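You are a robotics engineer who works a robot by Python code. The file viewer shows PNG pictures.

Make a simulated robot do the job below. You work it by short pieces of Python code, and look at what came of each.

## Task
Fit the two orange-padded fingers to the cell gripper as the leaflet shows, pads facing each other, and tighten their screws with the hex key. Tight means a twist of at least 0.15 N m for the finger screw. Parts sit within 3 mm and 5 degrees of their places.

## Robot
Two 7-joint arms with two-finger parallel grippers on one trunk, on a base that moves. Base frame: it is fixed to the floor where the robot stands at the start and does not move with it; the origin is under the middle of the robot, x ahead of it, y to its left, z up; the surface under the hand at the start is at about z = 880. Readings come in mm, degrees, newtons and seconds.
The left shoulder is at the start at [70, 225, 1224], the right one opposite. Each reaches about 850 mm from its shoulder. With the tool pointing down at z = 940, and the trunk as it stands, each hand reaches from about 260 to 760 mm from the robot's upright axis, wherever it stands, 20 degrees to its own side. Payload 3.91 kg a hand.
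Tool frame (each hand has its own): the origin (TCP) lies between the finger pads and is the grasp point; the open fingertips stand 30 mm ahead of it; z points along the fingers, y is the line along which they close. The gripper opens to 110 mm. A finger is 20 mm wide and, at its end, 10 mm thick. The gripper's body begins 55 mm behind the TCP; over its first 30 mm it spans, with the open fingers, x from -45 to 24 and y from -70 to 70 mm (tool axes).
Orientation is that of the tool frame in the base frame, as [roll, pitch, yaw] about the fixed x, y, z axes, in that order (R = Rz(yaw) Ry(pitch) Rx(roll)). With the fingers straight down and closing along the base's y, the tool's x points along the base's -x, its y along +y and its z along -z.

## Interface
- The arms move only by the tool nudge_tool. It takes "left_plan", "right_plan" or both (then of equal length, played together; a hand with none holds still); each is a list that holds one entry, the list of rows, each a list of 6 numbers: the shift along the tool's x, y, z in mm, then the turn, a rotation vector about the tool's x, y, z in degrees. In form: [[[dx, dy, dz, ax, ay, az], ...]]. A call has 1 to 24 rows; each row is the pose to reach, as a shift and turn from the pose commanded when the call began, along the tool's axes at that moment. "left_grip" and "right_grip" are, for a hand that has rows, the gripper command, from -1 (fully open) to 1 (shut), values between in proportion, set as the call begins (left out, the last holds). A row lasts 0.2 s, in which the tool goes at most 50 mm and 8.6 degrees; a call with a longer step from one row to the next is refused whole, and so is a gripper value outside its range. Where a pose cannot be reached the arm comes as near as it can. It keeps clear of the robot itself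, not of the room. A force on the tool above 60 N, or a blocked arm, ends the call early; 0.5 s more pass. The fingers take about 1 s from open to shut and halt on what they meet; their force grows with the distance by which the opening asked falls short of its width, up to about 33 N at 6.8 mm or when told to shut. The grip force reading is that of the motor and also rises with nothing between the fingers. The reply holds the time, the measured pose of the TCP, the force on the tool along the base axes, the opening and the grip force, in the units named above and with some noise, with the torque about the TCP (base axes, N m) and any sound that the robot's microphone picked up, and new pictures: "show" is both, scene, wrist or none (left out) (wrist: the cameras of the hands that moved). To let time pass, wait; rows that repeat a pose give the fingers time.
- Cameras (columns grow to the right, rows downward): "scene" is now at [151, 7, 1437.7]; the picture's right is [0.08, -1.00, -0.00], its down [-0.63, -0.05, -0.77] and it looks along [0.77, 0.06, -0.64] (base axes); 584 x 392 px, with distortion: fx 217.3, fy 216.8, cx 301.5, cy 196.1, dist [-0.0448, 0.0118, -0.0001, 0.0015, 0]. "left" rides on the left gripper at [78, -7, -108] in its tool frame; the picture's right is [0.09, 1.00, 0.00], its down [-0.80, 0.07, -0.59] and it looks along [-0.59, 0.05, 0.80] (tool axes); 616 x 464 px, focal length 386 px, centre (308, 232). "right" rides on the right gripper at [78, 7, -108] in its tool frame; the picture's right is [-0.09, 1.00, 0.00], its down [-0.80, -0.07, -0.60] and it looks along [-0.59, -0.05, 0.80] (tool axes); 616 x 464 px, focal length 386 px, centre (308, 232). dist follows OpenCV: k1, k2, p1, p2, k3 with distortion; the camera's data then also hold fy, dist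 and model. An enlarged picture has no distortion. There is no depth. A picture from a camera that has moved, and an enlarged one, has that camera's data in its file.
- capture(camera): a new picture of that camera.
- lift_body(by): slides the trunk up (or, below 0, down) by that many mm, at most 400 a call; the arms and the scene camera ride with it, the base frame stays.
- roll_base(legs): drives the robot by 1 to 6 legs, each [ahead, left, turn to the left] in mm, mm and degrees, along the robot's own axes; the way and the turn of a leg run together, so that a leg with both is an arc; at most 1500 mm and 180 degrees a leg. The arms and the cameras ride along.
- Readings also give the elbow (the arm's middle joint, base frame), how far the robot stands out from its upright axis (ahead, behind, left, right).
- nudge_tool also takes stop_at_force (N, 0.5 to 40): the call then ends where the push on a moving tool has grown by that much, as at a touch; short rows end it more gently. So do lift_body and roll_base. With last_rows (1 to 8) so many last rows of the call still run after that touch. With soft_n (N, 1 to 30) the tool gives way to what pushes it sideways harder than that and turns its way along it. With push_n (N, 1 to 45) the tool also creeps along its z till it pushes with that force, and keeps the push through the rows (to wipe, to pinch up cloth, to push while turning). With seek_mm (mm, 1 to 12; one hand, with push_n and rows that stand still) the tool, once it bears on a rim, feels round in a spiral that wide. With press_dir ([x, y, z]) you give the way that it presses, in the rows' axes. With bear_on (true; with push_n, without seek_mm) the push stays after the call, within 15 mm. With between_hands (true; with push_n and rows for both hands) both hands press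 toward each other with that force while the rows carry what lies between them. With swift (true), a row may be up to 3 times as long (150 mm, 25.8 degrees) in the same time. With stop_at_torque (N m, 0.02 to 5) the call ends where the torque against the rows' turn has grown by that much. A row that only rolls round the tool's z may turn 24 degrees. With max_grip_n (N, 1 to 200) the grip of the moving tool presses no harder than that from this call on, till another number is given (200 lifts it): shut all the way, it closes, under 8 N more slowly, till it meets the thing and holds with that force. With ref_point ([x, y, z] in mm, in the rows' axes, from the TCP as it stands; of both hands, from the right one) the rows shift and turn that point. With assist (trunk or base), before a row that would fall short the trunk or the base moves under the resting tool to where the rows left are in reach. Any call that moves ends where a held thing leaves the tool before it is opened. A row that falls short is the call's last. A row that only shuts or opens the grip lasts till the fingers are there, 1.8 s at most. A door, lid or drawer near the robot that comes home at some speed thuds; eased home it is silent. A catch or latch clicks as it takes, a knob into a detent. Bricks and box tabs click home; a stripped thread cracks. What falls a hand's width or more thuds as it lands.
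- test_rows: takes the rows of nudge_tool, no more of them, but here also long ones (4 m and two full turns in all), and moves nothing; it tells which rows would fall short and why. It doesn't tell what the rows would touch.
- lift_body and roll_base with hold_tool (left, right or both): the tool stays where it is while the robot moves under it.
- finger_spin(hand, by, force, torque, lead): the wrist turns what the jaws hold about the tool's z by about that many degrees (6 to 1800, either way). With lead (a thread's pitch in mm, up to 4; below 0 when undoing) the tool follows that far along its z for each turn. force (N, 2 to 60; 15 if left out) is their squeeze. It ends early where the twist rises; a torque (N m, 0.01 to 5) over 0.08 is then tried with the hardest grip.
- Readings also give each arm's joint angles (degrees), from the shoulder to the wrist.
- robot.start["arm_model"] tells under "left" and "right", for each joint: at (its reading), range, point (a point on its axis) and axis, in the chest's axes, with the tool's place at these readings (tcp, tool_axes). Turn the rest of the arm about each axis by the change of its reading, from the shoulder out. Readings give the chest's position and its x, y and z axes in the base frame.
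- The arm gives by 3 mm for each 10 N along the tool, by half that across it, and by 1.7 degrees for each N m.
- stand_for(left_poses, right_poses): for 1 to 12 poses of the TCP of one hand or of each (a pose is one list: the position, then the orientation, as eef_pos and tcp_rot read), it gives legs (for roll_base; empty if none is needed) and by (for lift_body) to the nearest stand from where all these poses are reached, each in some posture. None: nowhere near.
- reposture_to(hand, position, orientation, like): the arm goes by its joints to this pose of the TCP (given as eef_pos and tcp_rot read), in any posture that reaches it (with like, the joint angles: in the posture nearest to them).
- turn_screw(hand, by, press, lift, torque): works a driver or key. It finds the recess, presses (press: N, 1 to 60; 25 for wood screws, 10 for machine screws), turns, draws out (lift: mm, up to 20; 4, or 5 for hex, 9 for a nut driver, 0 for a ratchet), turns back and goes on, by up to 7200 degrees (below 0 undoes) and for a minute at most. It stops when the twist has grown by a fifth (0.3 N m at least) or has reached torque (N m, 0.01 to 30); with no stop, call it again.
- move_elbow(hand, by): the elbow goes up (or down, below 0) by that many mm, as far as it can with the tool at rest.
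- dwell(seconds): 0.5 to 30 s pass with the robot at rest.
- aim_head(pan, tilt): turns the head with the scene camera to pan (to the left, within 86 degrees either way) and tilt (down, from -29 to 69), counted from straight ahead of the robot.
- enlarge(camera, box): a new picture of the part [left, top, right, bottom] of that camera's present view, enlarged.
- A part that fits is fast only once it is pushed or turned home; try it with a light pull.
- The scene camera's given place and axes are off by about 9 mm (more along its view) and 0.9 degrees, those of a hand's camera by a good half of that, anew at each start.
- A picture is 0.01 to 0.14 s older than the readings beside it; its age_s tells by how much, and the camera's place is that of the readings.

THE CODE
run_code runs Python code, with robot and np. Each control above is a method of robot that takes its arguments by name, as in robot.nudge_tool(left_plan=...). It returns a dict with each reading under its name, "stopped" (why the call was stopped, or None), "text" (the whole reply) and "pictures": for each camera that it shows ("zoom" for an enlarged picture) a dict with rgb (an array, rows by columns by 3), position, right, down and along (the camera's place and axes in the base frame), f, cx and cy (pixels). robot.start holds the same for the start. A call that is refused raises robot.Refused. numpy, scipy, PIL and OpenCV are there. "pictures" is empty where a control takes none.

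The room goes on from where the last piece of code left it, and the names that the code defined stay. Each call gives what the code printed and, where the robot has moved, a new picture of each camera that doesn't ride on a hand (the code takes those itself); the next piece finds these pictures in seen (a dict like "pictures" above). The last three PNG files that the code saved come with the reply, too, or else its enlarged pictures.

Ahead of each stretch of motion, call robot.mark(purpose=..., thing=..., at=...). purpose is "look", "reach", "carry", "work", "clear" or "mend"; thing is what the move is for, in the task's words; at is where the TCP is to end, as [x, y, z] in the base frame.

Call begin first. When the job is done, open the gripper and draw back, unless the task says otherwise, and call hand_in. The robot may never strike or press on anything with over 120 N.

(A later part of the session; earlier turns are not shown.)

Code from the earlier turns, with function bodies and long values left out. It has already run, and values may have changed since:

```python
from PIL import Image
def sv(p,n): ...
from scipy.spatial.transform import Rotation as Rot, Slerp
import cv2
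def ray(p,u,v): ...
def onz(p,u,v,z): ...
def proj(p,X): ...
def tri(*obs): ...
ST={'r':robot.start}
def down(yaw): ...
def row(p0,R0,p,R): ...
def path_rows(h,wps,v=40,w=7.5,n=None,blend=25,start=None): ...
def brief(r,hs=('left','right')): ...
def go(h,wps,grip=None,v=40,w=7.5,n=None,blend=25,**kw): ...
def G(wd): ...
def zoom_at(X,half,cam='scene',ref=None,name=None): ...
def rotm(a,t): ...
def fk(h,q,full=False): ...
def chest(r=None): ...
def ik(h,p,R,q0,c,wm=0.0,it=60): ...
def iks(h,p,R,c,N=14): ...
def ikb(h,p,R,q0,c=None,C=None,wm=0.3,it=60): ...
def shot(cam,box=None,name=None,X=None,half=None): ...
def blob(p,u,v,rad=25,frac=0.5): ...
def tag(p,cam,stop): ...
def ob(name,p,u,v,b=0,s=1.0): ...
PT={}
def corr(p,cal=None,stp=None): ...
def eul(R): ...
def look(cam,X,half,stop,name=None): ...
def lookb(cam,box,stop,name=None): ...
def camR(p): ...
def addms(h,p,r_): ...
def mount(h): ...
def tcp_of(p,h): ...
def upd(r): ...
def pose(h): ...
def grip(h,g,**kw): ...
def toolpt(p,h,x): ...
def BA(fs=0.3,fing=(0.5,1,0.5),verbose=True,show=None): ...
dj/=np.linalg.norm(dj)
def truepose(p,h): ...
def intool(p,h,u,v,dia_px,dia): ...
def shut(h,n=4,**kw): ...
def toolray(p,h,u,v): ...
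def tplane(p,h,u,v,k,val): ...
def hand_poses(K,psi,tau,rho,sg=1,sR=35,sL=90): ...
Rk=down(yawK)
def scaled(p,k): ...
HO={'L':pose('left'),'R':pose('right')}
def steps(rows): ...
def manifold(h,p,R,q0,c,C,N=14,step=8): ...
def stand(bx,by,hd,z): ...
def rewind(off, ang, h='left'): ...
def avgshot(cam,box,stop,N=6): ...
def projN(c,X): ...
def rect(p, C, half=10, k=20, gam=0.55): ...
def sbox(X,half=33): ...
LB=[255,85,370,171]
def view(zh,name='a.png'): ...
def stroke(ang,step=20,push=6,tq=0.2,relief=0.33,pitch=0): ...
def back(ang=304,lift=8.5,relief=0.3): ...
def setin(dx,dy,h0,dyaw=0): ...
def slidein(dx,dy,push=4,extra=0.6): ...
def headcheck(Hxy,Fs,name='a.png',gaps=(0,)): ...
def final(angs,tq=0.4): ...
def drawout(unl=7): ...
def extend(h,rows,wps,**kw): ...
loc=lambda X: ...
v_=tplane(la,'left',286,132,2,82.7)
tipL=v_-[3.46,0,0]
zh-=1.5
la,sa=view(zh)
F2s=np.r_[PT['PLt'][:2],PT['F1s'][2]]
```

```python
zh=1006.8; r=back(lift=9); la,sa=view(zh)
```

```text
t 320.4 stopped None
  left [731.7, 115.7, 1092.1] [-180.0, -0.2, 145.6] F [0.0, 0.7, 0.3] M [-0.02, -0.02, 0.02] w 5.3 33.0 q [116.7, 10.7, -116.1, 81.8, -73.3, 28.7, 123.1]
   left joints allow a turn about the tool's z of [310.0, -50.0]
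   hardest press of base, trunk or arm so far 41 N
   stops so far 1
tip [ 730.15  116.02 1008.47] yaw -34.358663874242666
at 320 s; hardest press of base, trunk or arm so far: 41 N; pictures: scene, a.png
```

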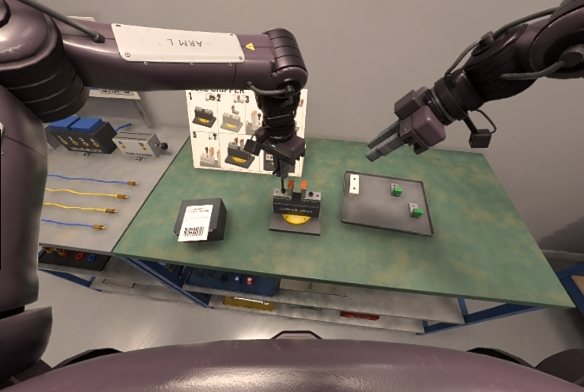

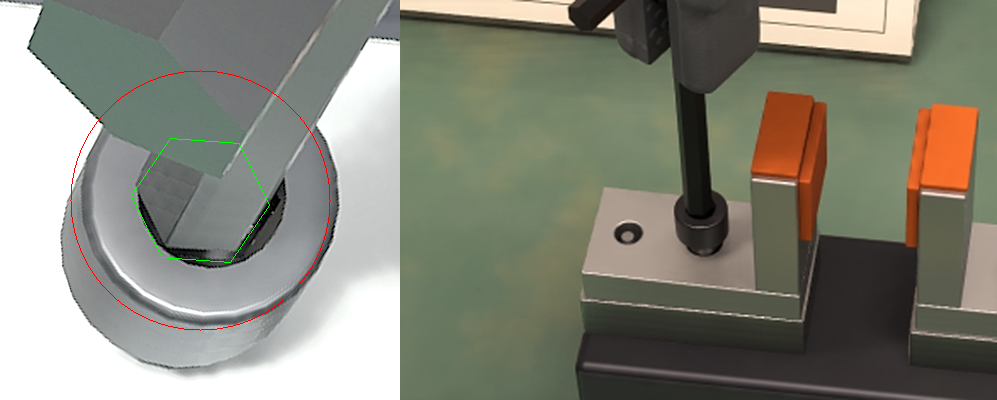

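```python
def tipz(): 
    return (ST['r']['left_eef_pos'][2]+pose('left')[0][2])/2-82.7
def cycle(dx,dy,extra=0.0,step=18):
    global zh
    r=slidein(dx,dy,extra=extra); print('depth',zh-tipz())
    if zh-tipz()>2 and r['stopped'] is None:
        r=stroke(304,step=step)
        if r['stopped'] is None:
            zh-=1.04; print('depth',zh-tipz()); r=back(lift=9)
    return view(zh)
la,sa=cycle(.3,-.5); headcheck(PT['HL'][:2],F2s,'b.png')
```

```text
t 321.9 stopped None
  left [732.4, 116.6, 1085.0] [-179.9, 0.0, 145.3] F [-0.9, 0.7, 5.7] M [0.09, 0.06, -0.01] w 5.3 32.8 q [115.8, 10.7, -116.1, 81.6, -72.8, 28.0, 122.7]
   left joints allow a turn about the tool's z of [310.0, -50.0]
   hardest press of base, trunk or arm so far 41 N
   stops so far 1
depth 4.0468222877043445
t 326.2 stopped None
  left [731.9, 117.9, 1084.6] [-179.9, -0.3, -158.2] F [-0.1, -0.3, 5.3] M [0.0, 0.13, 0.02] w 5.3 33.2 q [135.6, -2.5, -147.5, 90.0, -29.4, 45.5, -156.0]
   left joints allow a turn about the tool's z of [10.0, -350.0]
   hardest press of base, trunk or arm so far 41 N
   stops so far 1
depth 3.819337085820962
t 330.2 stopped None
  left [731.8, 114.8, 1090.9] [-180.0, -0.2, 145.5] F [-0.2, -0.3, -0.8] M [0.02, 0.02, -0.03] w 5.3 33.2 q [116.8, 10.1, -117.0, 81.6, -72.3, 29.1, 123.4]
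   left joints allow a turn about the tool's z of [310.0, -50.0]
   hardest press of base, trunk or arm so far 41 N
   stops so far 1
tip [ 731.72  113.75 1006.44] yaw -34.58552991680827
px per mm of height [ -1.24 -15.15]
at 330 s; hardest press of base, trunk or arm so far: 41 N; pictures: scene, a.png, b.png
```

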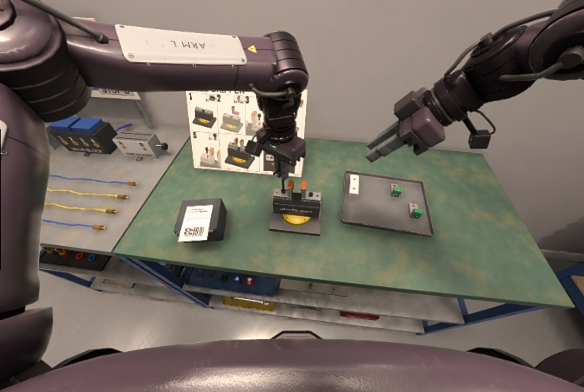

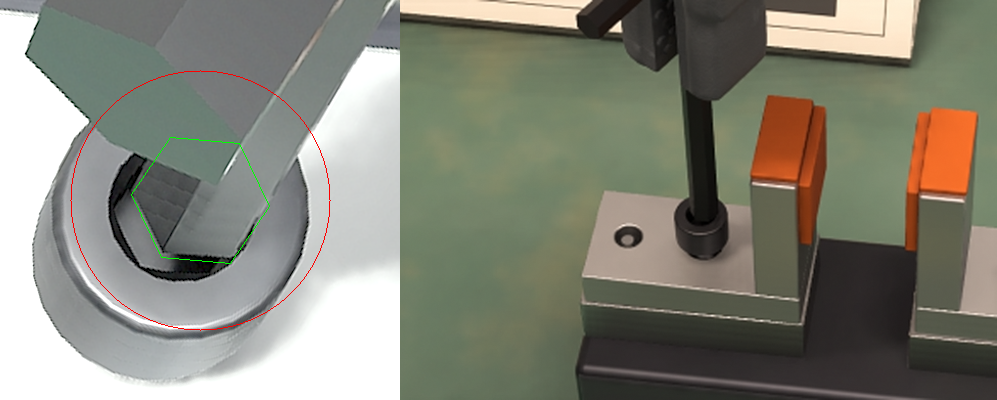

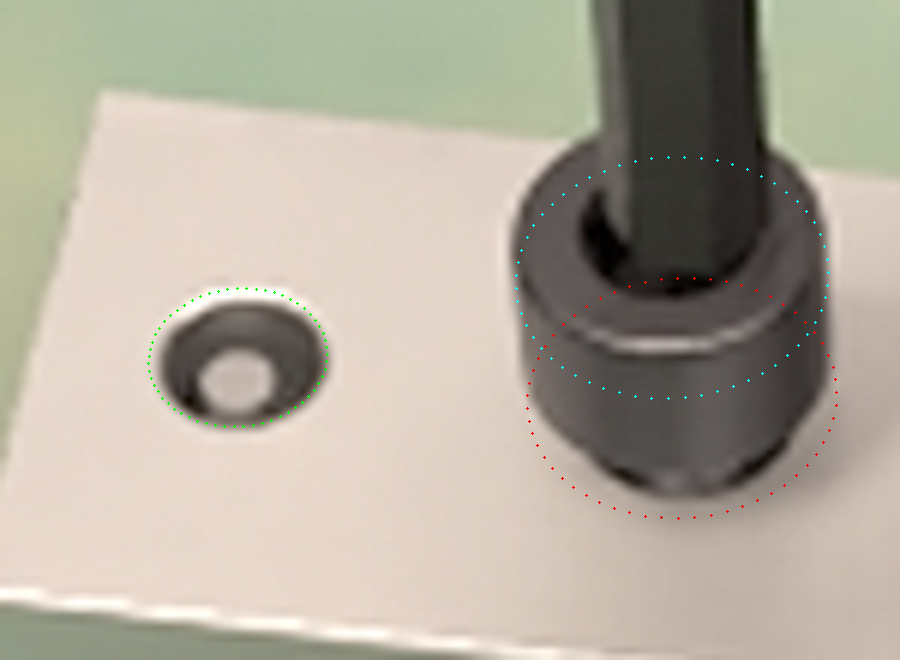

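```python
la,sa=cycle(-.3,.9,extra=0.1); headcheck(PT['HL'][:2],F2s,'b.png')
```

```text
t 331.7 stopped None
  left [730.8, 115.4, 1084.2] [-179.8, 0.2, 145.4] F [0.9, 0.7, 1.6] M [0.0, -0.05, 0.02] w 5.3 32.9 q [116.1, 11.2, -116.7, 82.8, -71.7, 27.8, 123.7]
   left joints allow a turn about the tool's z of [310.0, -50.0]
   hardest press of base, trunk or arm so far 41 N
   stops so far 1
depth 4.143916197250746
t 336.0 stopped None
  left [732.0, 116.9, 1082.9] [179.9, 0.3, -158.4] F [0.3, -0.2, 5.7] M [0.02, -0.01, -0.04] w 5.3 33.1 q [135.6, -2.9, -147.5, 90.3, -29.5, 44.8, -155.9]
   left joints allow a turn about the tool's z of [10.0, -350.0]
   hardest press of base, trunk or arm so far 41 N
   stops so far 1
depth 4.709236731994224
t 340.0 stopped None
  left [731.1, 114.8, 1089.4] [180.0, -0.1, 145.4] F [0.3, 0.3, 0.8] M [0.03, -0.04, 0.0] w 5.3 32.9 q [116.7, 10.6, -116.7, 82.0, -72.5, 28.7, 123.3]
   left joints allow a turn about the tool's z of [310.0, -50.0]
   hardest press of base, trunk or arm so far 41 N
   stops so far 1
tip [ 729.59  116.07 1006.19] yaw -34.54434388048941
px per mm of height [ -1.24 -15.14]
at 340 s; hardest press of base, trunk or arm so far: 41 N; pictures: scene, a.png, b.png
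```

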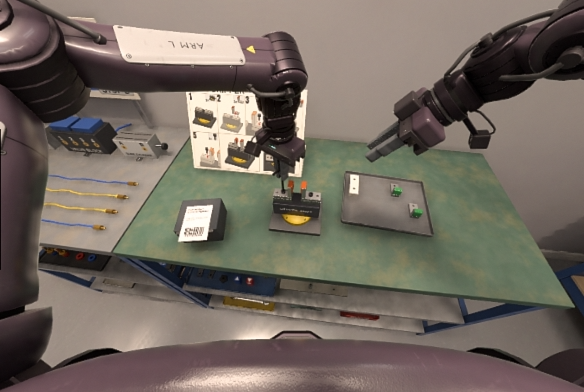

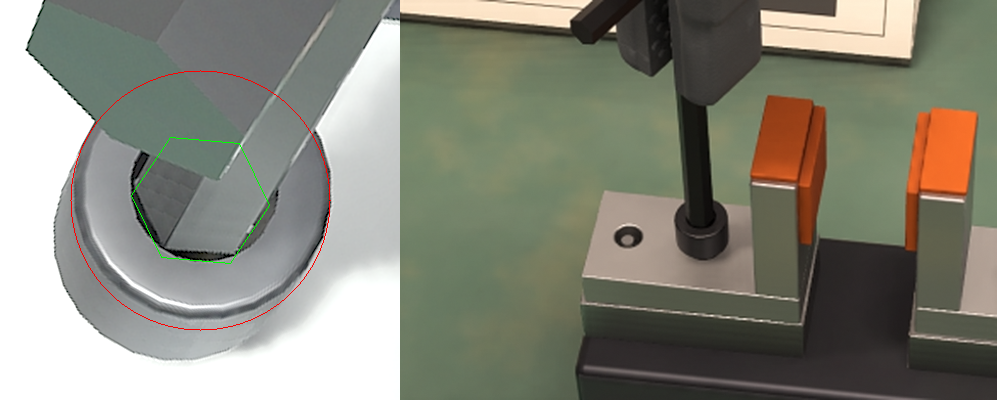

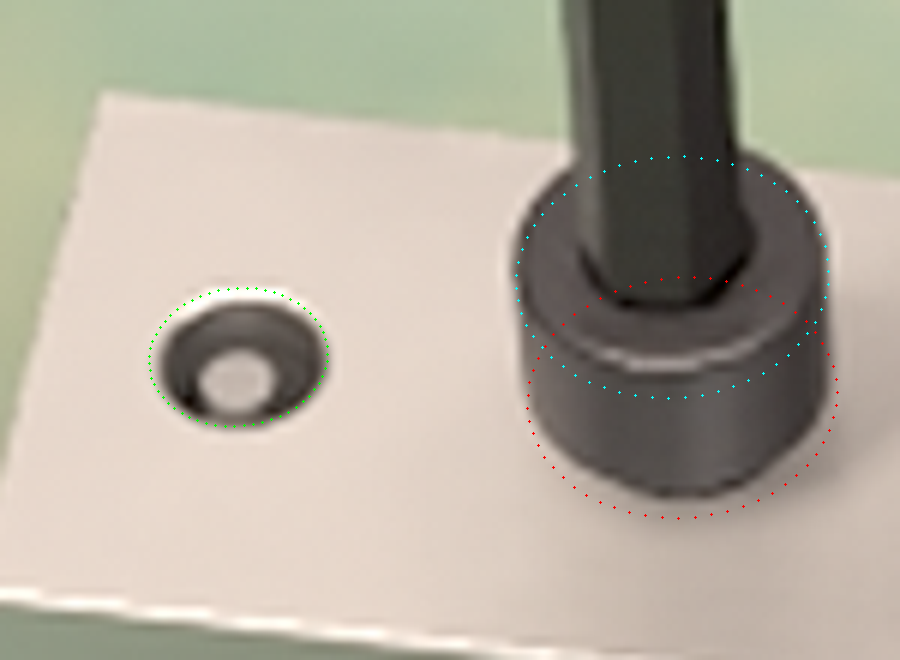

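```python
la,sa=cycle(.55,-.15); headcheck(PT['HL'][:2],F2s,'b.png')
```

```text
t 341.5 stopped None
  left [732.6, 116.0, 1083.4] [-179.9, 0.0, 145.7] F [-1.0, 0.4, 4.8] M [0.03, 0.04, 0.01] w 5.3 32.9 q [115.7, 10.8, -116.7, 82.0, -72.1, 27.9, 123.5]
   left joints allow a turn about the tool's z of [310.0, -50.0]
   hardest press of base, trunk or arm so far 41 N
   stops so far 1
depth 3.8756189957473453
t 345.9 stopped None
  left [732.9, 117.2, 1081.2] [-179.9, -0.4, -158.5] F [-0.3, -0.9, 6.6] M [0.0, 0.05, 0.05] w 5.3 33.3 q [135.1, -2.7, -147.5, 89.8, -29.6, 45.2, -156.4]
   left joints allow a turn about the tool's z of [10.0, -350.0]
   hardest press of base, trunk or arm so far 41 N
   stops so far 1
depth 4.484903291440332
t 350.0 stopped None
  left [732.4, 115.4, 1088.3] [180.0, -0.2, 145.4] F [-0.8, 0.7, -0.2] M [0.02, 0.04, 0.02] w 5.3 33.5 q [117.2, 10.2, -117.8, 82.1, -71.4, 29.5, 123.8]
   left joints allow a turn about the tool's z of [310.0, -50.0]
   hardest press of base, trunk or arm so far 41 N
   stops so far 1
tip [ 731.21  114.93 1004.47] yaw -34.537725268915835
px per mm of height [ -1.25 -15.37]
at 350 s; hardest press of base, trunk or arm so far: 41 N; pictures: scene, a.png, b.png
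```

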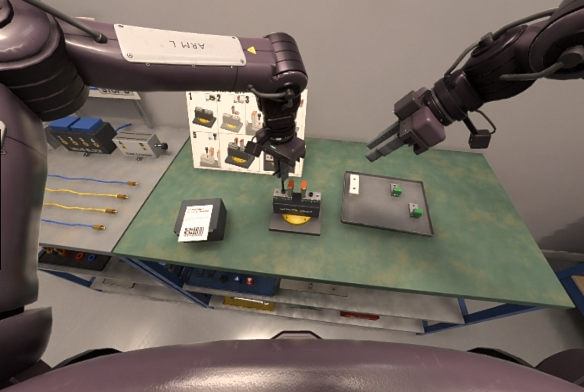

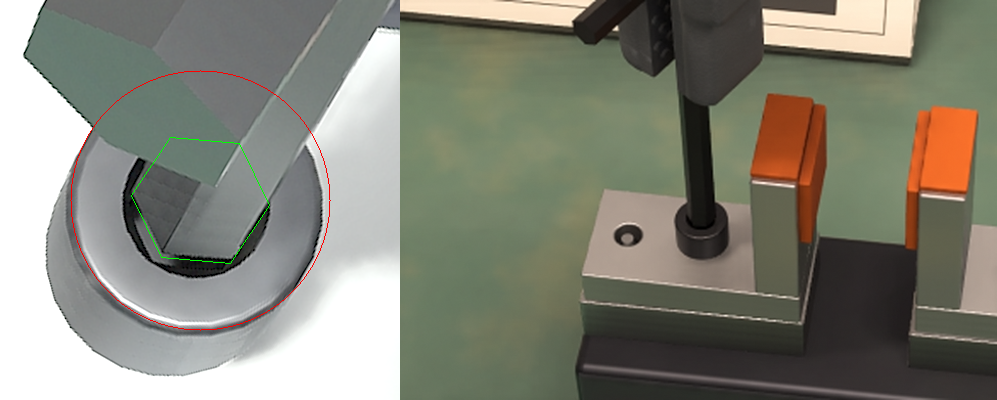

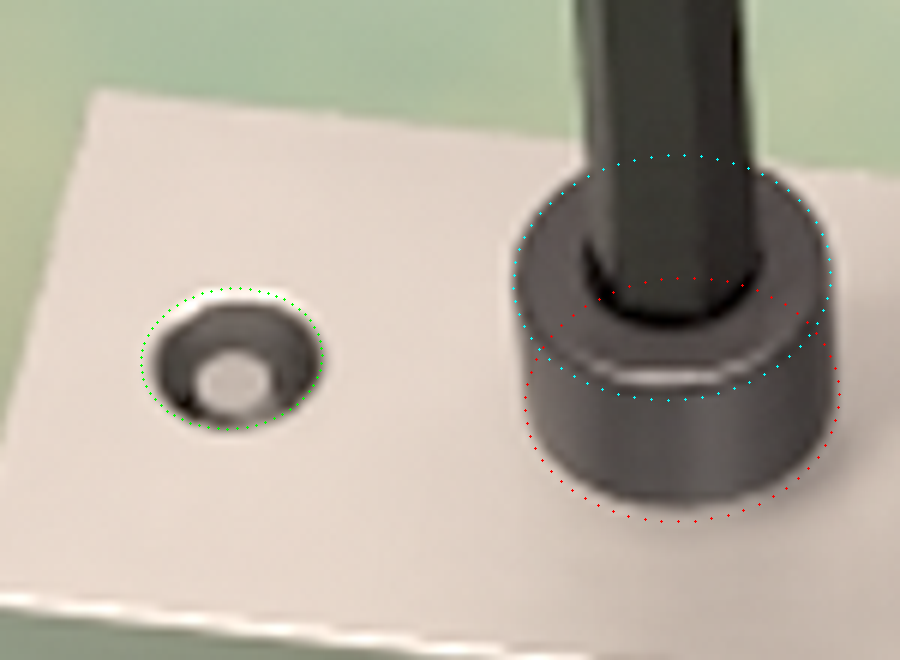

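```python
r=slidein(-.15,.3,extra=0.1); print('depth',zh-tipz())
if zh-tipz()>2 and r['stopped'] is None:
    r=stroke(280,step=13,tq=0.15)
zh=1002.6; la,sa=view(zh); headcheck(PT['HL'][:2],F2s,'b.png')
```

```text
t 351.5 stopped None
  left [731.1, 115.8, 1082.0] [179.8, 0.3, 145.5] F [1.3, 0.0, 2.1] M [0.04, -0.1, -0.01] w 5.3 33.2 q [116.5, 10.8, -117.4, 82.9, -71.0, 28.0, 124.3]
   left joints allow a turn about the tool's z of [310.0, -50.0]
   hardest press of base, trunk or arm so far 41 N
   stops so far 1
depth 3.781888055541458
t 356.5 stopped stopped in row 23 (left hand): the torque grew by the amount asked; the commanded pose is now the measured one
  left [730.9, 116.8, 1082.2] [-180.0, -0.3, -117.4] F [-1.0, -0.4, -0.2] M [-0.03, 0.05, 0.0] w 5.4 32.9 q [134.3, -1.2, -145.5, 89.9, -32.9, 44.3, -117.2]
   left joints allow a turn about the tool's z of [50.0, -310.0]
   hardest press of base, trunk or arm so far 41 N
   stops so far 1
   stopped in row 23 (left hand) the torque grew by the amount asked; the commanded pose is now the measured one
tip [729.16 115.36 998.  ] yaw -297.2755275289966
px per mm of height [ -1.25 -15.38]
at 357 s; hardest press of base, trunk or arm so far: 41 N; pictures: scene, a.png, b.png
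```

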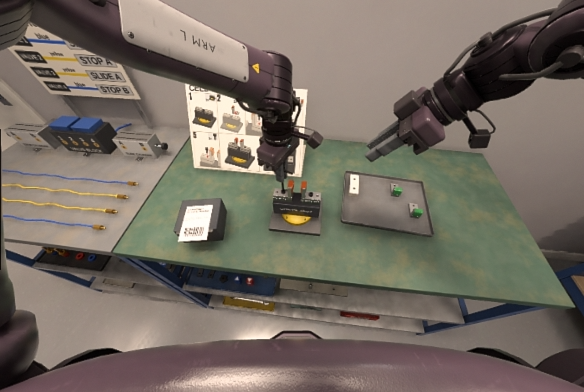

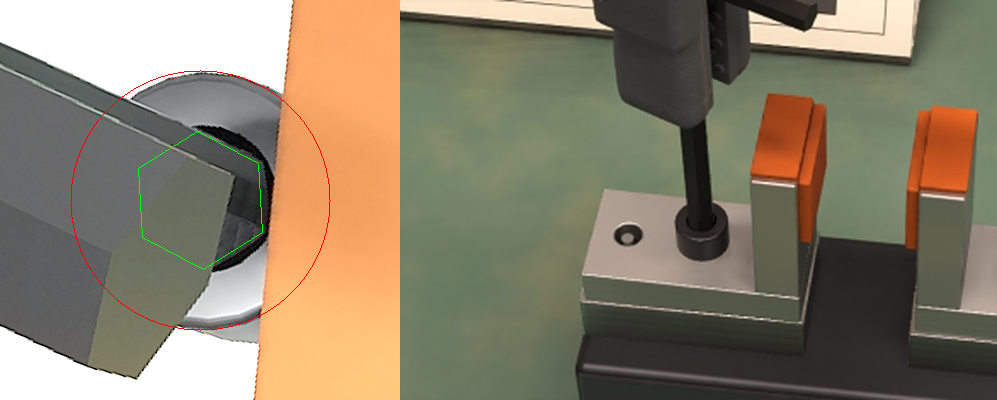

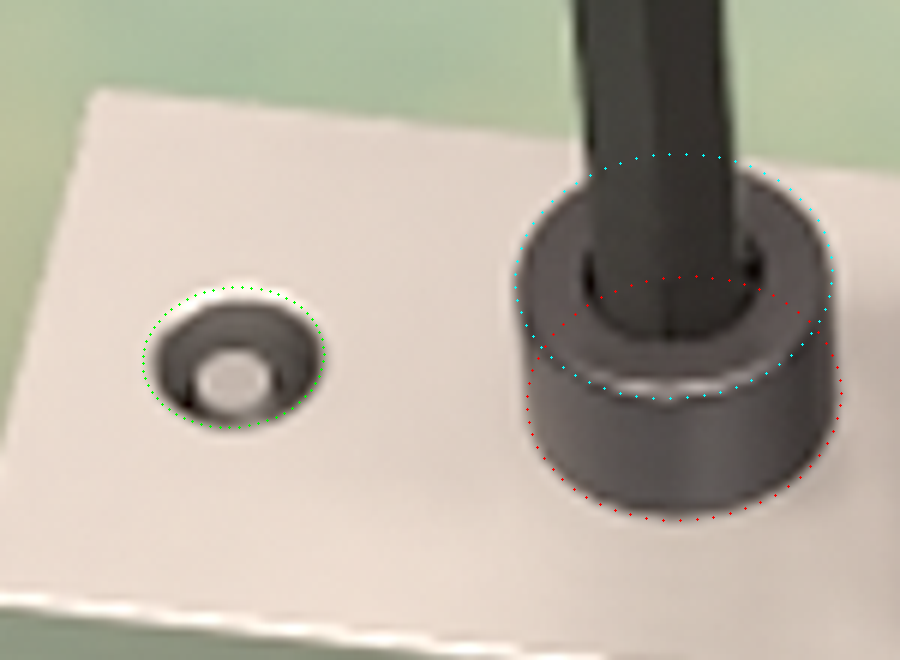

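```python
r=final([1.5,3,4.5,6,7,8,9,9]); l70=lookb('left',LB,70,'b.png')
```

```text
t 358.3 stopped None
  left [731.2, 116.5, 1082.1] [179.8, -0.3, -125.5] F [-1.2, 0.9, 5.6] M [-0.01, 0.11, 0.22] w 5.4 32.7 q [134.8, -2.4, -147.1, 89.7, -30.5, 45.1, -124.0]
   left joints allow a turn about the tool's z of [40.0, -320.0]
   hardest press of base, trunk or arm so far 41 N
   stops so far 1
at 358 s; hardest press of base, trunk or arm so far: 41 N; pictures: scene, b.png
```

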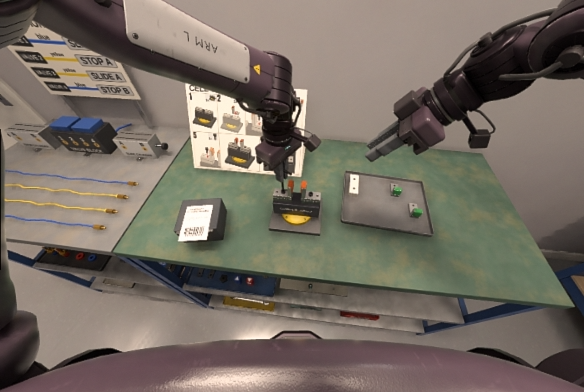

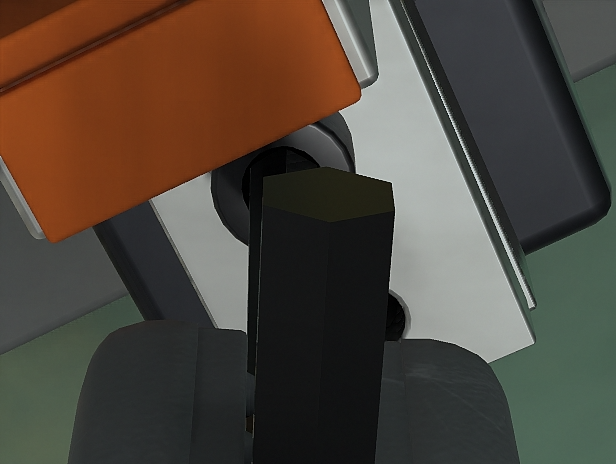

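```python
r=final([1.2,2.4,3.3,3.3],tq=0.2); l71=lookb('left',LB,71,'b.png')
```

```text
t 359.7 stopped None
  left [730.9, 116.3, 1082.1] [179.7, -0.2, -129.0] F [-1.1, 0.1, 5.3] M [0.04, 0.2, 0.29] w 5.5 32.5 q [135.1, -2.7, -147.5, 89.9, -29.7, 45.2, -126.9]
   left joints allow a turn about the tool's z of [40.0, -330.0]
   hardest press of base, trunk or arm so far 41 N
   stops so far 1
at 360 s; hardest press of base, trunk or arm so far: 41 N; pictures: scene, b.png
```

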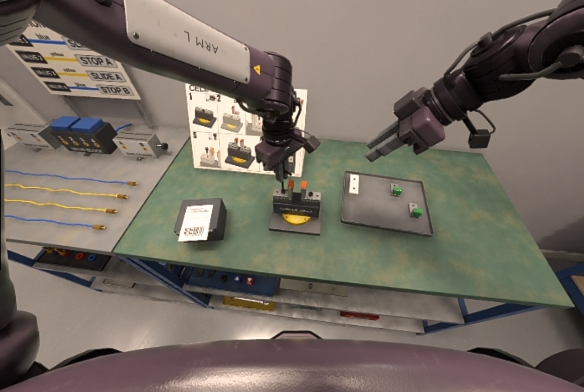

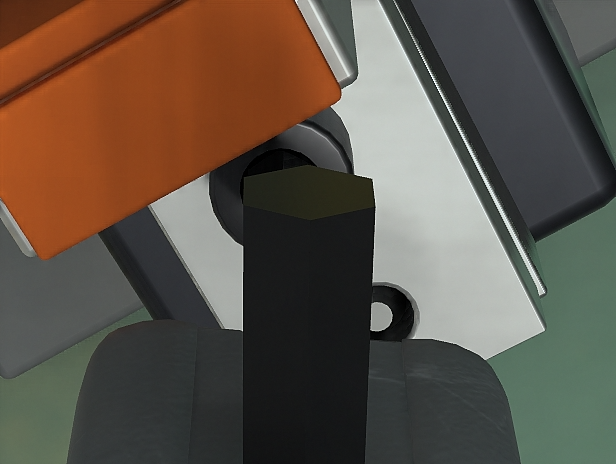

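```python
rows=drawout(); x,y=rows[-1][:2]
rows+=[[x,y,-42,0,0,-12],[x,y,-58,0,0,-20],[x,y,-68,0,0,-28]]+[[x,y,-68,0,0,-float(a)] for a in list(np.linspace(44,228,9))+[240]]
pLh,RLh=HO['L']
robot.mark(purpose='carry',thing='hex key',at=list(map(float,pLh)))
r=upd(robot.nudge_tool(left_plan=[rows])); brief(r,('left',))
if r['stopped'] is None:
    rows=path_rows('left',[(pLh,RLh)],v=20,w=7.8); t=robot.test_rows(left_plan=[rows]); print(t['text'])
    if 'every row' in t['text']:
        r=upd(robot.nudge_tool(left_plan=[rows])); brief(r)
        R72=lookb('right',[0,0,616,464],72,'a.png'); z72=lookb('right',[220,20,400,156],72,'b.png'); s72=look('scene',pLh+RLh.apply([0,-20,40]),55,72,'c.png'); l72=lookb('left',LB,72)
        pl,Rl=pose('left'); pr,Rr=pose('right'); print([Rr.inv().apply(pl+Rl.apply(k)-pr) for k in (tipL,[0.8,0,-9],[33,-.8,-9])])
```

```text
t 363.9 stopped None
  left [730.3, 117.5, 1146.7] [-180.0, 0.2, 110.3] F [-0.3, -0.2, -1.0] M [0.01, -0.01, 0.0] w 5.4 33.3 q [125.5, 9.6, -119.5, 81.9, -72.4, 37.7, 87.7]
   left joints allow a turn about the tool's z of [280.0, -90.0]
   hardest press of base, trunk or arm so far 41 N
   stops so far 1
every row is in reach
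t 366.9 stopped None
  left [702.7, 28.6, 1151.5] [-125.4, -0.5, 164.4] F [0.4, -0.6, -0.5] M [-0.02, -0.01, -0.01] w 5.4 32.9 q [91.1, 32.1, -85.5, 88.0, -53.5, 40.4, 144.8]
  right [671.6, -85.7, 1224.1] [179.3, 35.1, -105.8] F [0.9, -1.1, 0.4] M [0.02, -0.02, 0.01] w 23.5 0.1 q [128.2, 64.4, -104.7, 115.4, -63.9, 33.8, 82.4]
   left joints allow a turn about the tool's z of [360.0, -40.0]
   hardest press of base, trunk or arm so far 41 N
   stops so far 1
[array([ 27.86,   1.69, 129.29]), array([-63.84,   0.82, 129.2 ]), array([-63.9 ,  33.03, 128.53])]
at 367 s; hardest press of base, trunk or arm so far: 41 N; pictures: scene, a.png, b.png, c.png
```

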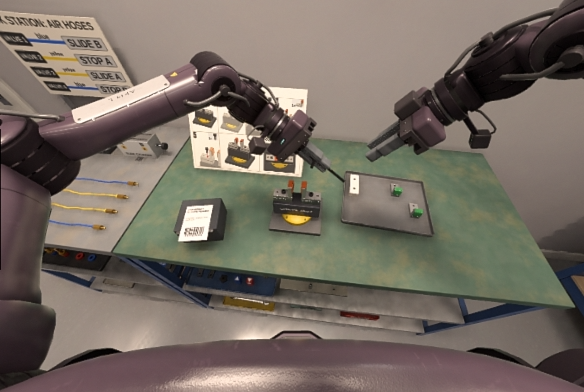

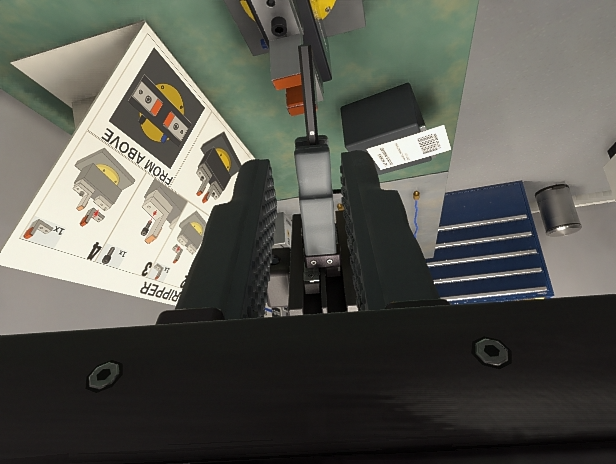

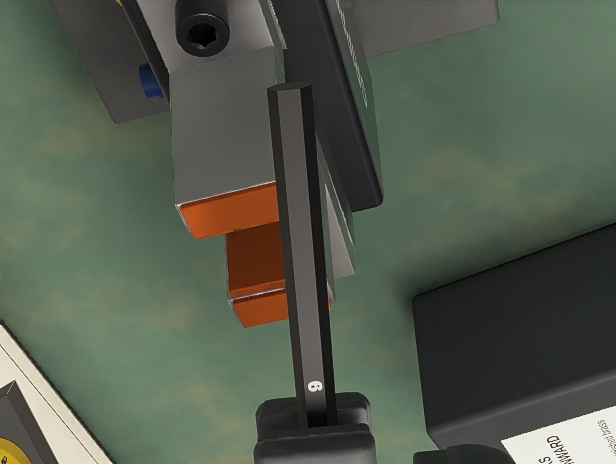

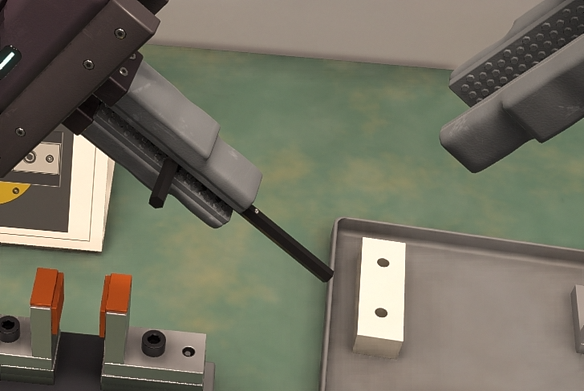

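```python
a,b=tplane(z72,'right',289,90,2,126.2),tplane(z72,'right',315,386,2,126.2); print(a,b,np.linalg.norm(a-b))
pr,Rr=pose('right'); X,e=tri((corr(z72),315.5,386.5),(corr(s72),257.5,212)); print(Rr.inv().apply(X-pr),e)
az=np.degrees(np.arctan2(a[1]-b[1],a[0]-b[0])); g=np.array([a[0]-27.5,(a[1]+b[1])/2,129.2-26.5]); print(g,az)
tg=pr+Rr.apply(g); tR=Rr*Rot.from_euler('z',az,degrees=True)
robot.mark(purpose='reach',thing='hex key',at=list(map(float,tg)))
r=go('right',[(tg,tR)],v=20)
z73=lookb('right',[180,75,460,286],73,'a.png'); s73=look('scene',pLh+RLh.apply([0,0,40]),40,73,'b.png')
```

```text
[ 27.39   1.42 126.2 ] [-19.9    1.32 126.2 ] 47.292494597991194
[-18.31   1.78 123.56] [0.66 0.66]
[ -0.11   1.37 102.7 ] 0.11660697125815872
t 368.9 stopped None
  right [686.1, -29.7, 1140.3] [179.3, 35.0, -105.8] F [-0.6, 0.3, 0.2] M [0.0, -0.02, 0.0] w 23.5 0.0 q [116.9, 57.0, -108.2, 116.7, -51.4, 21.1, 86.5]
   right joints allow a turn about the tool's z of [90.0, -270.0]
   hardest press of base, trunk or arm so far 41 N
   stops so far 1
at 369 s; hardest press of base, trunk or arm so far: 41 N; pictures: scene, a.png, b.png
```

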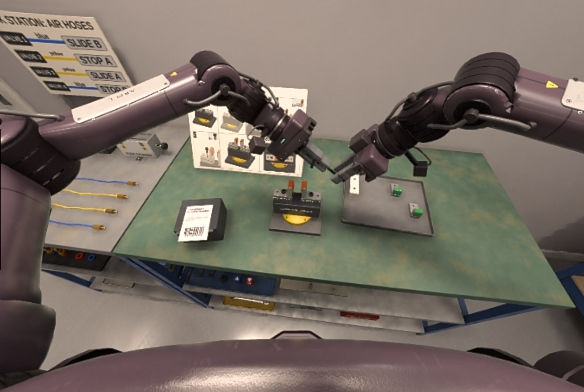

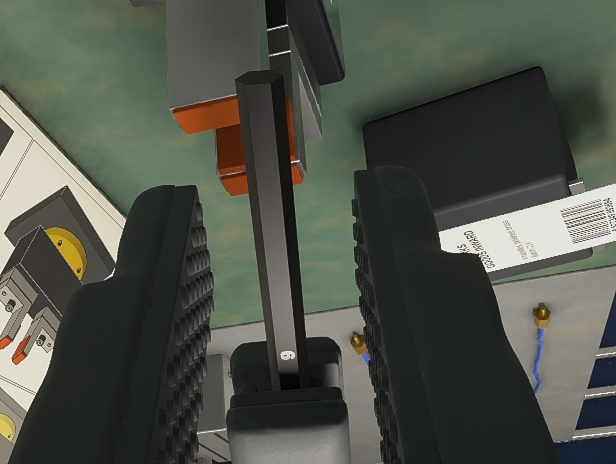

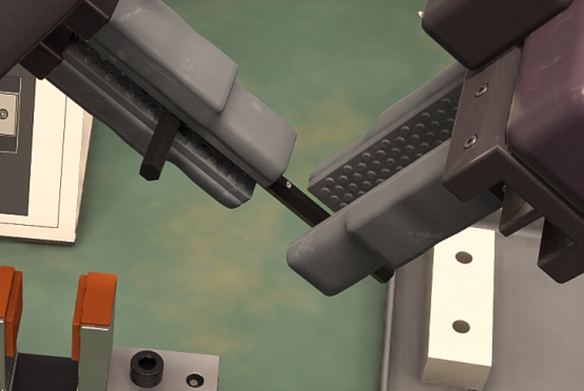

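```python
r=shut('right'); z74=lookb('right',[180,75,460,286],74)
if 4<r['right_width']<8 and r['right_grasp_force']>20:
    restL=np.array([640,300,1200.])
    robot.mark(purpose='clear',thing='hex key',at=list(map(float,restL)))
    r=grip('left',G(40)); z75=lookb('right',[180,75,460,286],75,'a.png')
    pl,Rl=pose('left'); pr,Rr=pose('right')
    rl=path_rows('left',[(pl+Rl.apply([0,0,-75]),Rl),(restL,down(-15))],v=25,w=6,n=16); rl+=[rl[-1]]*7
    hov=np.array([809,-189,914+16.])
    rr=[[0]*6]*3+path_rows('right',[(hov+[-12,12,60],down(12)),(hov,Rk)],v=22,w=6,n=20)
    t=robot.test_rows(left_plan=[rl],right_plan=[rr]); print(t['text'],steps(rl),steps(rr))
    if 'every row' in t['text'] and 4<r['right_width']<8:
        robot.mark(purpose='carry',thing='hex key',at=[809,-189,914])
        r=upd(robot.nudge_tool(left_plan=[rl],right_plan=[rr])); brief(r)
        z76=lookb('right',[180,75,460,286],76,'b.png'); s76=look('scene',PT['K6']+[0,0,15],36,76,'c.png')
```

```text
t 370.2 stopped None
  right [685.0, -30.6, 1139.8] [179.1, 35.2, -105.8] F [0.6, -0.2, 0.6] M [0.0, 0.0, -0.02] w 5.5 33.0 q [116.9, 57.1, -108.2, 116.6, -51.4, 21.2, 86.4]
   left_mean force [-0.37, 0.12, 0.1]
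   right_mean force [0.19, -0.16, 0.09]
   right joints allow a turn about the tool's z of [90.0, -270.0]
   hardest press of base, trunk or arm so far 41 N
   stops so far 1
t 372.2 stopped None
  left [701.6, 28.5, 1150.2] [-125.4, -0.6, 164.6] F [0.7, 0.1, -0.3] M [-0.01, 0.02, -0.01] w 40.3 0.1 q [91.1, 32.2, -85.2, 88.3, -53.6, 40.0, 145.2]
   left_mean force [0.25, -0.27, -0.21]
   right_mean force [-0.2, 0.01, 0.12]
   left joints allow a turn about the tool's z of [360.0, -40.0]
   hardest press of base, trunk or arm so far 41 N
   stops so far 1
every row is in reach (np.float64(21.65606644181201), np.float64(5.1974559460348955)) (np.float64(17.88408654088456), np.float64(4.8774781475140125))
t 377.7 stopped None
  left [642.8, 303.4, 1201.1] [179.9, 0.4, 165.0] F [-1.1, 0.0, 1.2] M [-0.02, 0.0, -0.02] w 40.3 0.1 q [150.0, 40.7, -132.9, 110.4, -77.5, 39.4, 130.6]
  right [806.9, -188.9, 931.1] [179.9, -0.3, -179.1] F [-0.4, -0.7, 0.4] M [0.0, 0.0, -0.01] w 5.5 33.5 q [95.4, 30.5, -121.0, 64.3, -66.0, 16.2, 126.9]
   left joints allow a turn about the tool's z of [300.0, -40.0]
   right joints allow a turn about the tool's z of [50.0, -310.0]
   hardest press of base, trunk or arm so far 41 N
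   stops so far 1
at 378 s; hardest press of base, trunk or arm so far: 41 N; pictures: scene, a.png, b.png, c.png
```

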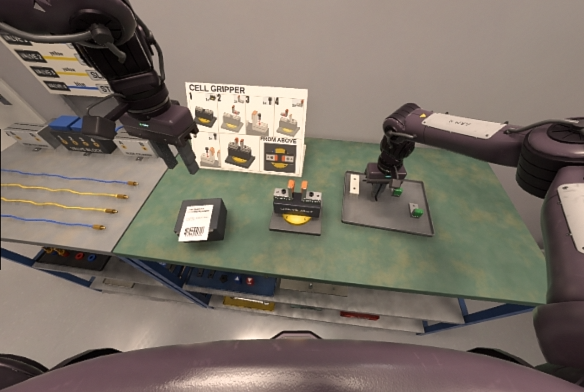

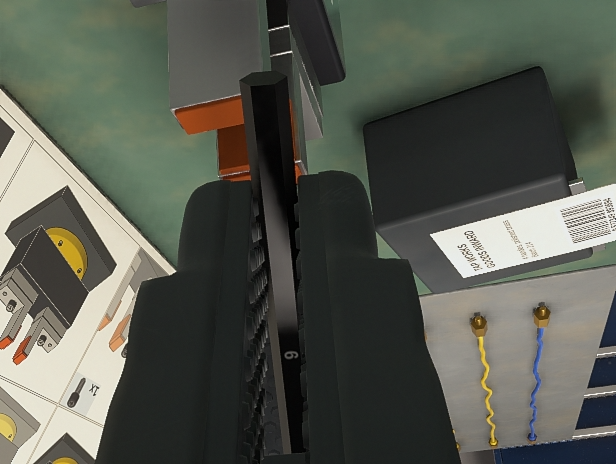

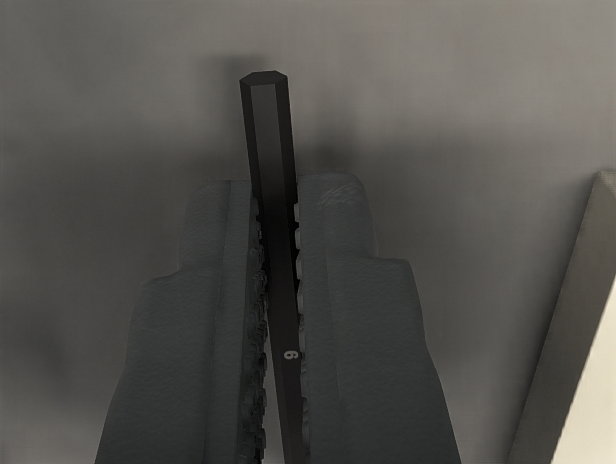

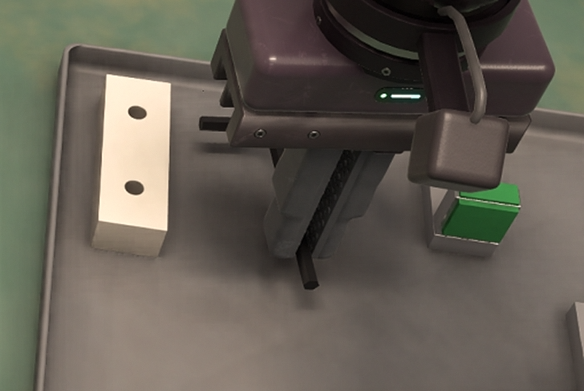

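```python
pr,Rr=pose('right')
rows=[row(pr,Rr,[808.5,-189,914+h],Rk) for h in (13,9,5.5,3,1.5,0.5,-.5,-1.5,-2.5,-3.5)]
r=upd(robot.nudge_tool(right_plan=[rows],stop_at_force=3)); brief(r,('right',))
if r['right_eef_pos'][2]<918:
    restR=np.array([700,-230,1130.])
    robot.mark(purpose='clear',thing='hex key',at=list(map(float,restR)))
    r=grip('right',G(30)); pr,Rr=pose('right')
    rr=path_rows('right',[(pr+[0,0,75],Rk)],v=25,n=5)
    r=upd(robot.nudge_tool(right_plan=[rr])); brief(r,('right',))
    rr=path_rows('right',[(restR,down(0))],v=30)
    r=upd(robot.nudge_tool(right_plan=[rr],right_grip=-1,left_plan=[[[0]*6]*len(rr)],left_grip=-1)); brief(r)
sF=look('scene',(PT['HL']+PT['HR'])/2+[0,0,5],34,80,'a.png'); sT=look('scene',[800,-200,895],58,80,'b.png')
c=corr(sF); im=np.ascontiguousarray(np.asarray(Image.fromarray(sF['rgb']).resize((sF['rgb'].shape[1]*2,sF['rgb'].shape[0]*2),Image.BICUBIC))).copy()
nj=np.array([-dj[1],dj[0],0])
for H,s in ((PT['HR'],1),(PT['HL'],-1)):
    for a,b,z in [(27.7,13.7,10.1),(27.7,-13.7,10.1),(-15.3,13.7,52.1),(-15.3,-13.7,52.1),(-25.5,-13.7,52.1),(-25.5,-13.7,0),(27.7,-13.7,0),(0,0,18.1)]:
        u,v=proj(c,H+s*a*dj+b*nj+[0,0,z])*2; cv2.circle(im,(int(u),int(v)),3,(0,255,0),-1)
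Image.fromarray(im).save('c.png'); print('key mark was at',proj(corr(sT),PT['K6']))
```

```text
t 379.6 stopped stopped in row 7 (right hand): the force on the tool changed by as much as was asked; the commanded pose now lies on the row's line, as far along as the tool got
  right [808.1, -189.4, 913.8] [179.9, 0.1, -179.1] F [-0.4, 1.5, 0.5] M [0.02, 0.01, 0.02] w 5.5 33.1 q [93.2, 29.8, -120.9, 62.5, -64.3, 15.5, 126.5]
   right joints allow a turn about the tool's z of [60.0, -310.0]
   hardest press of base, trunk or arm so far 41 N
   stops so far 1
   stopped in row 7 (right hand) the force on the tool changed by as much as was asked; the commanded pose now lies on the row's line, as far along as the tool got
t 380.5 stopped None
  right [808.6, -189.4, 913.9] [179.9, 0.1, -179.1] F [0.0, 0.3, 0.0] M [0.01, -0.02, 0.01] w 29.5 0.0 q [93.2, 29.6, -121.0, 62.3, -64.4, 15.6, 126.4]
   left_mean force [0.14, 0.03, -0.04]
   right_mean force [-0.1, 0.08, 0.22]
   right joints allow a turn about the tool's z of [60.0, -310.0]
   hardest press of base, trunk or arm so far 41 N
   stops so far 1
t 382.0 stopped None
  right [809.1, -188.1, 988.9] [-179.6, 0.1, -179.2] F [-0.2, 0.7, -1.0] M [-0.01, 0.01, -0.04] w 29.5 0.0 q [101.1, 32.2, -118.0, 67.2, -73.0, 16.5, 126.2]
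   right joints allow a turn about the tool's z of [50.0, -310.0]
   hardest press of base, trunk or arm so far 41 N
   stops so far 1
t 384.2 stopped None
  left [643.1, 303.1, 1201.1] [-180.0, 0.1, 165.0] F [0.9, 0.8, 0.5] M [-0.01, 0.0, -0.01] w 109.6 0.0 q [149.7, 40.4, -133.0, 109.9, -77.5, 39.6, 130.3]
  right [698.4, -232.7, 1129.0] [180.0, 0.3, -179.6] F [0.4, 0.0, 0.0] M [0.01, -0.02, 0.02] w 110.2 0.0 q [134.9, 50.1, -131.3, 100.8, -80.5, 25.4, 134.1]
   left joints allow a turn about the tool's z of [300.0, -40.0]
   right joints allow a turn about the tool's z of [30.0, -310.0]
   hardest press of base, trunk or arm so far 41 N
   stops so far 1
key mark was at [263.44 166.36]
at 384 s; hardest press of base, trunk or arm so far: 41 N; pictures: scene, a.png, b.png, c.png
```

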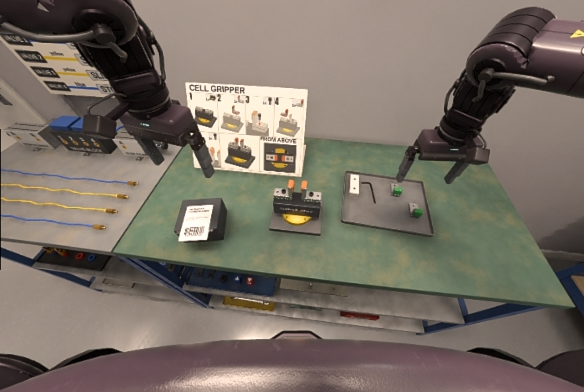

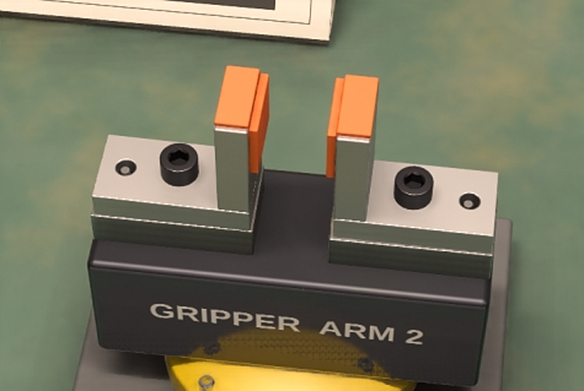

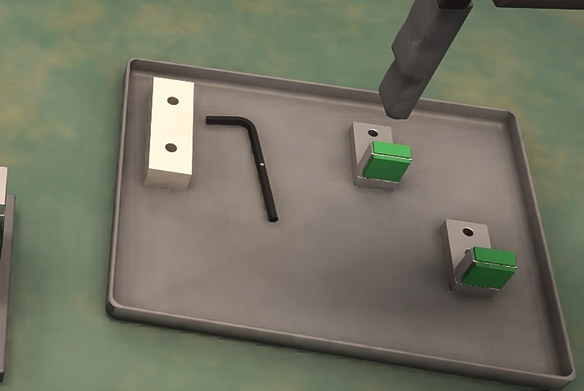

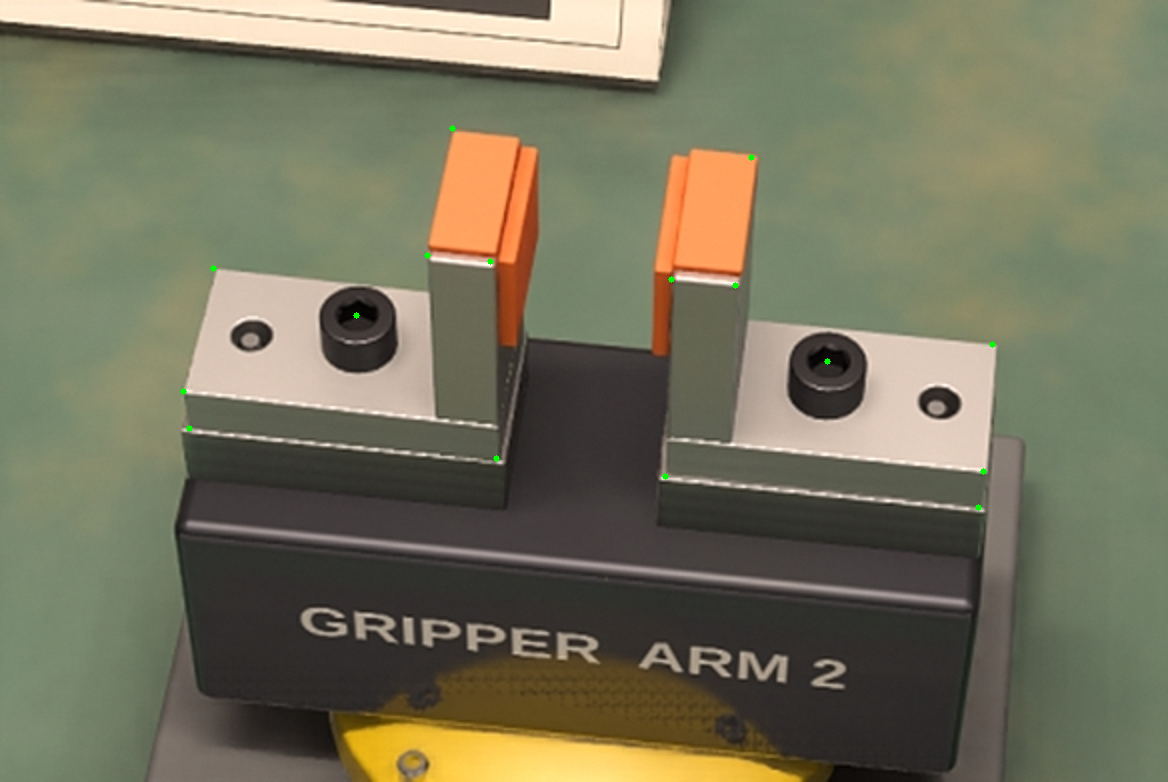

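Request:
hand_in()

```text
Handed in.
```

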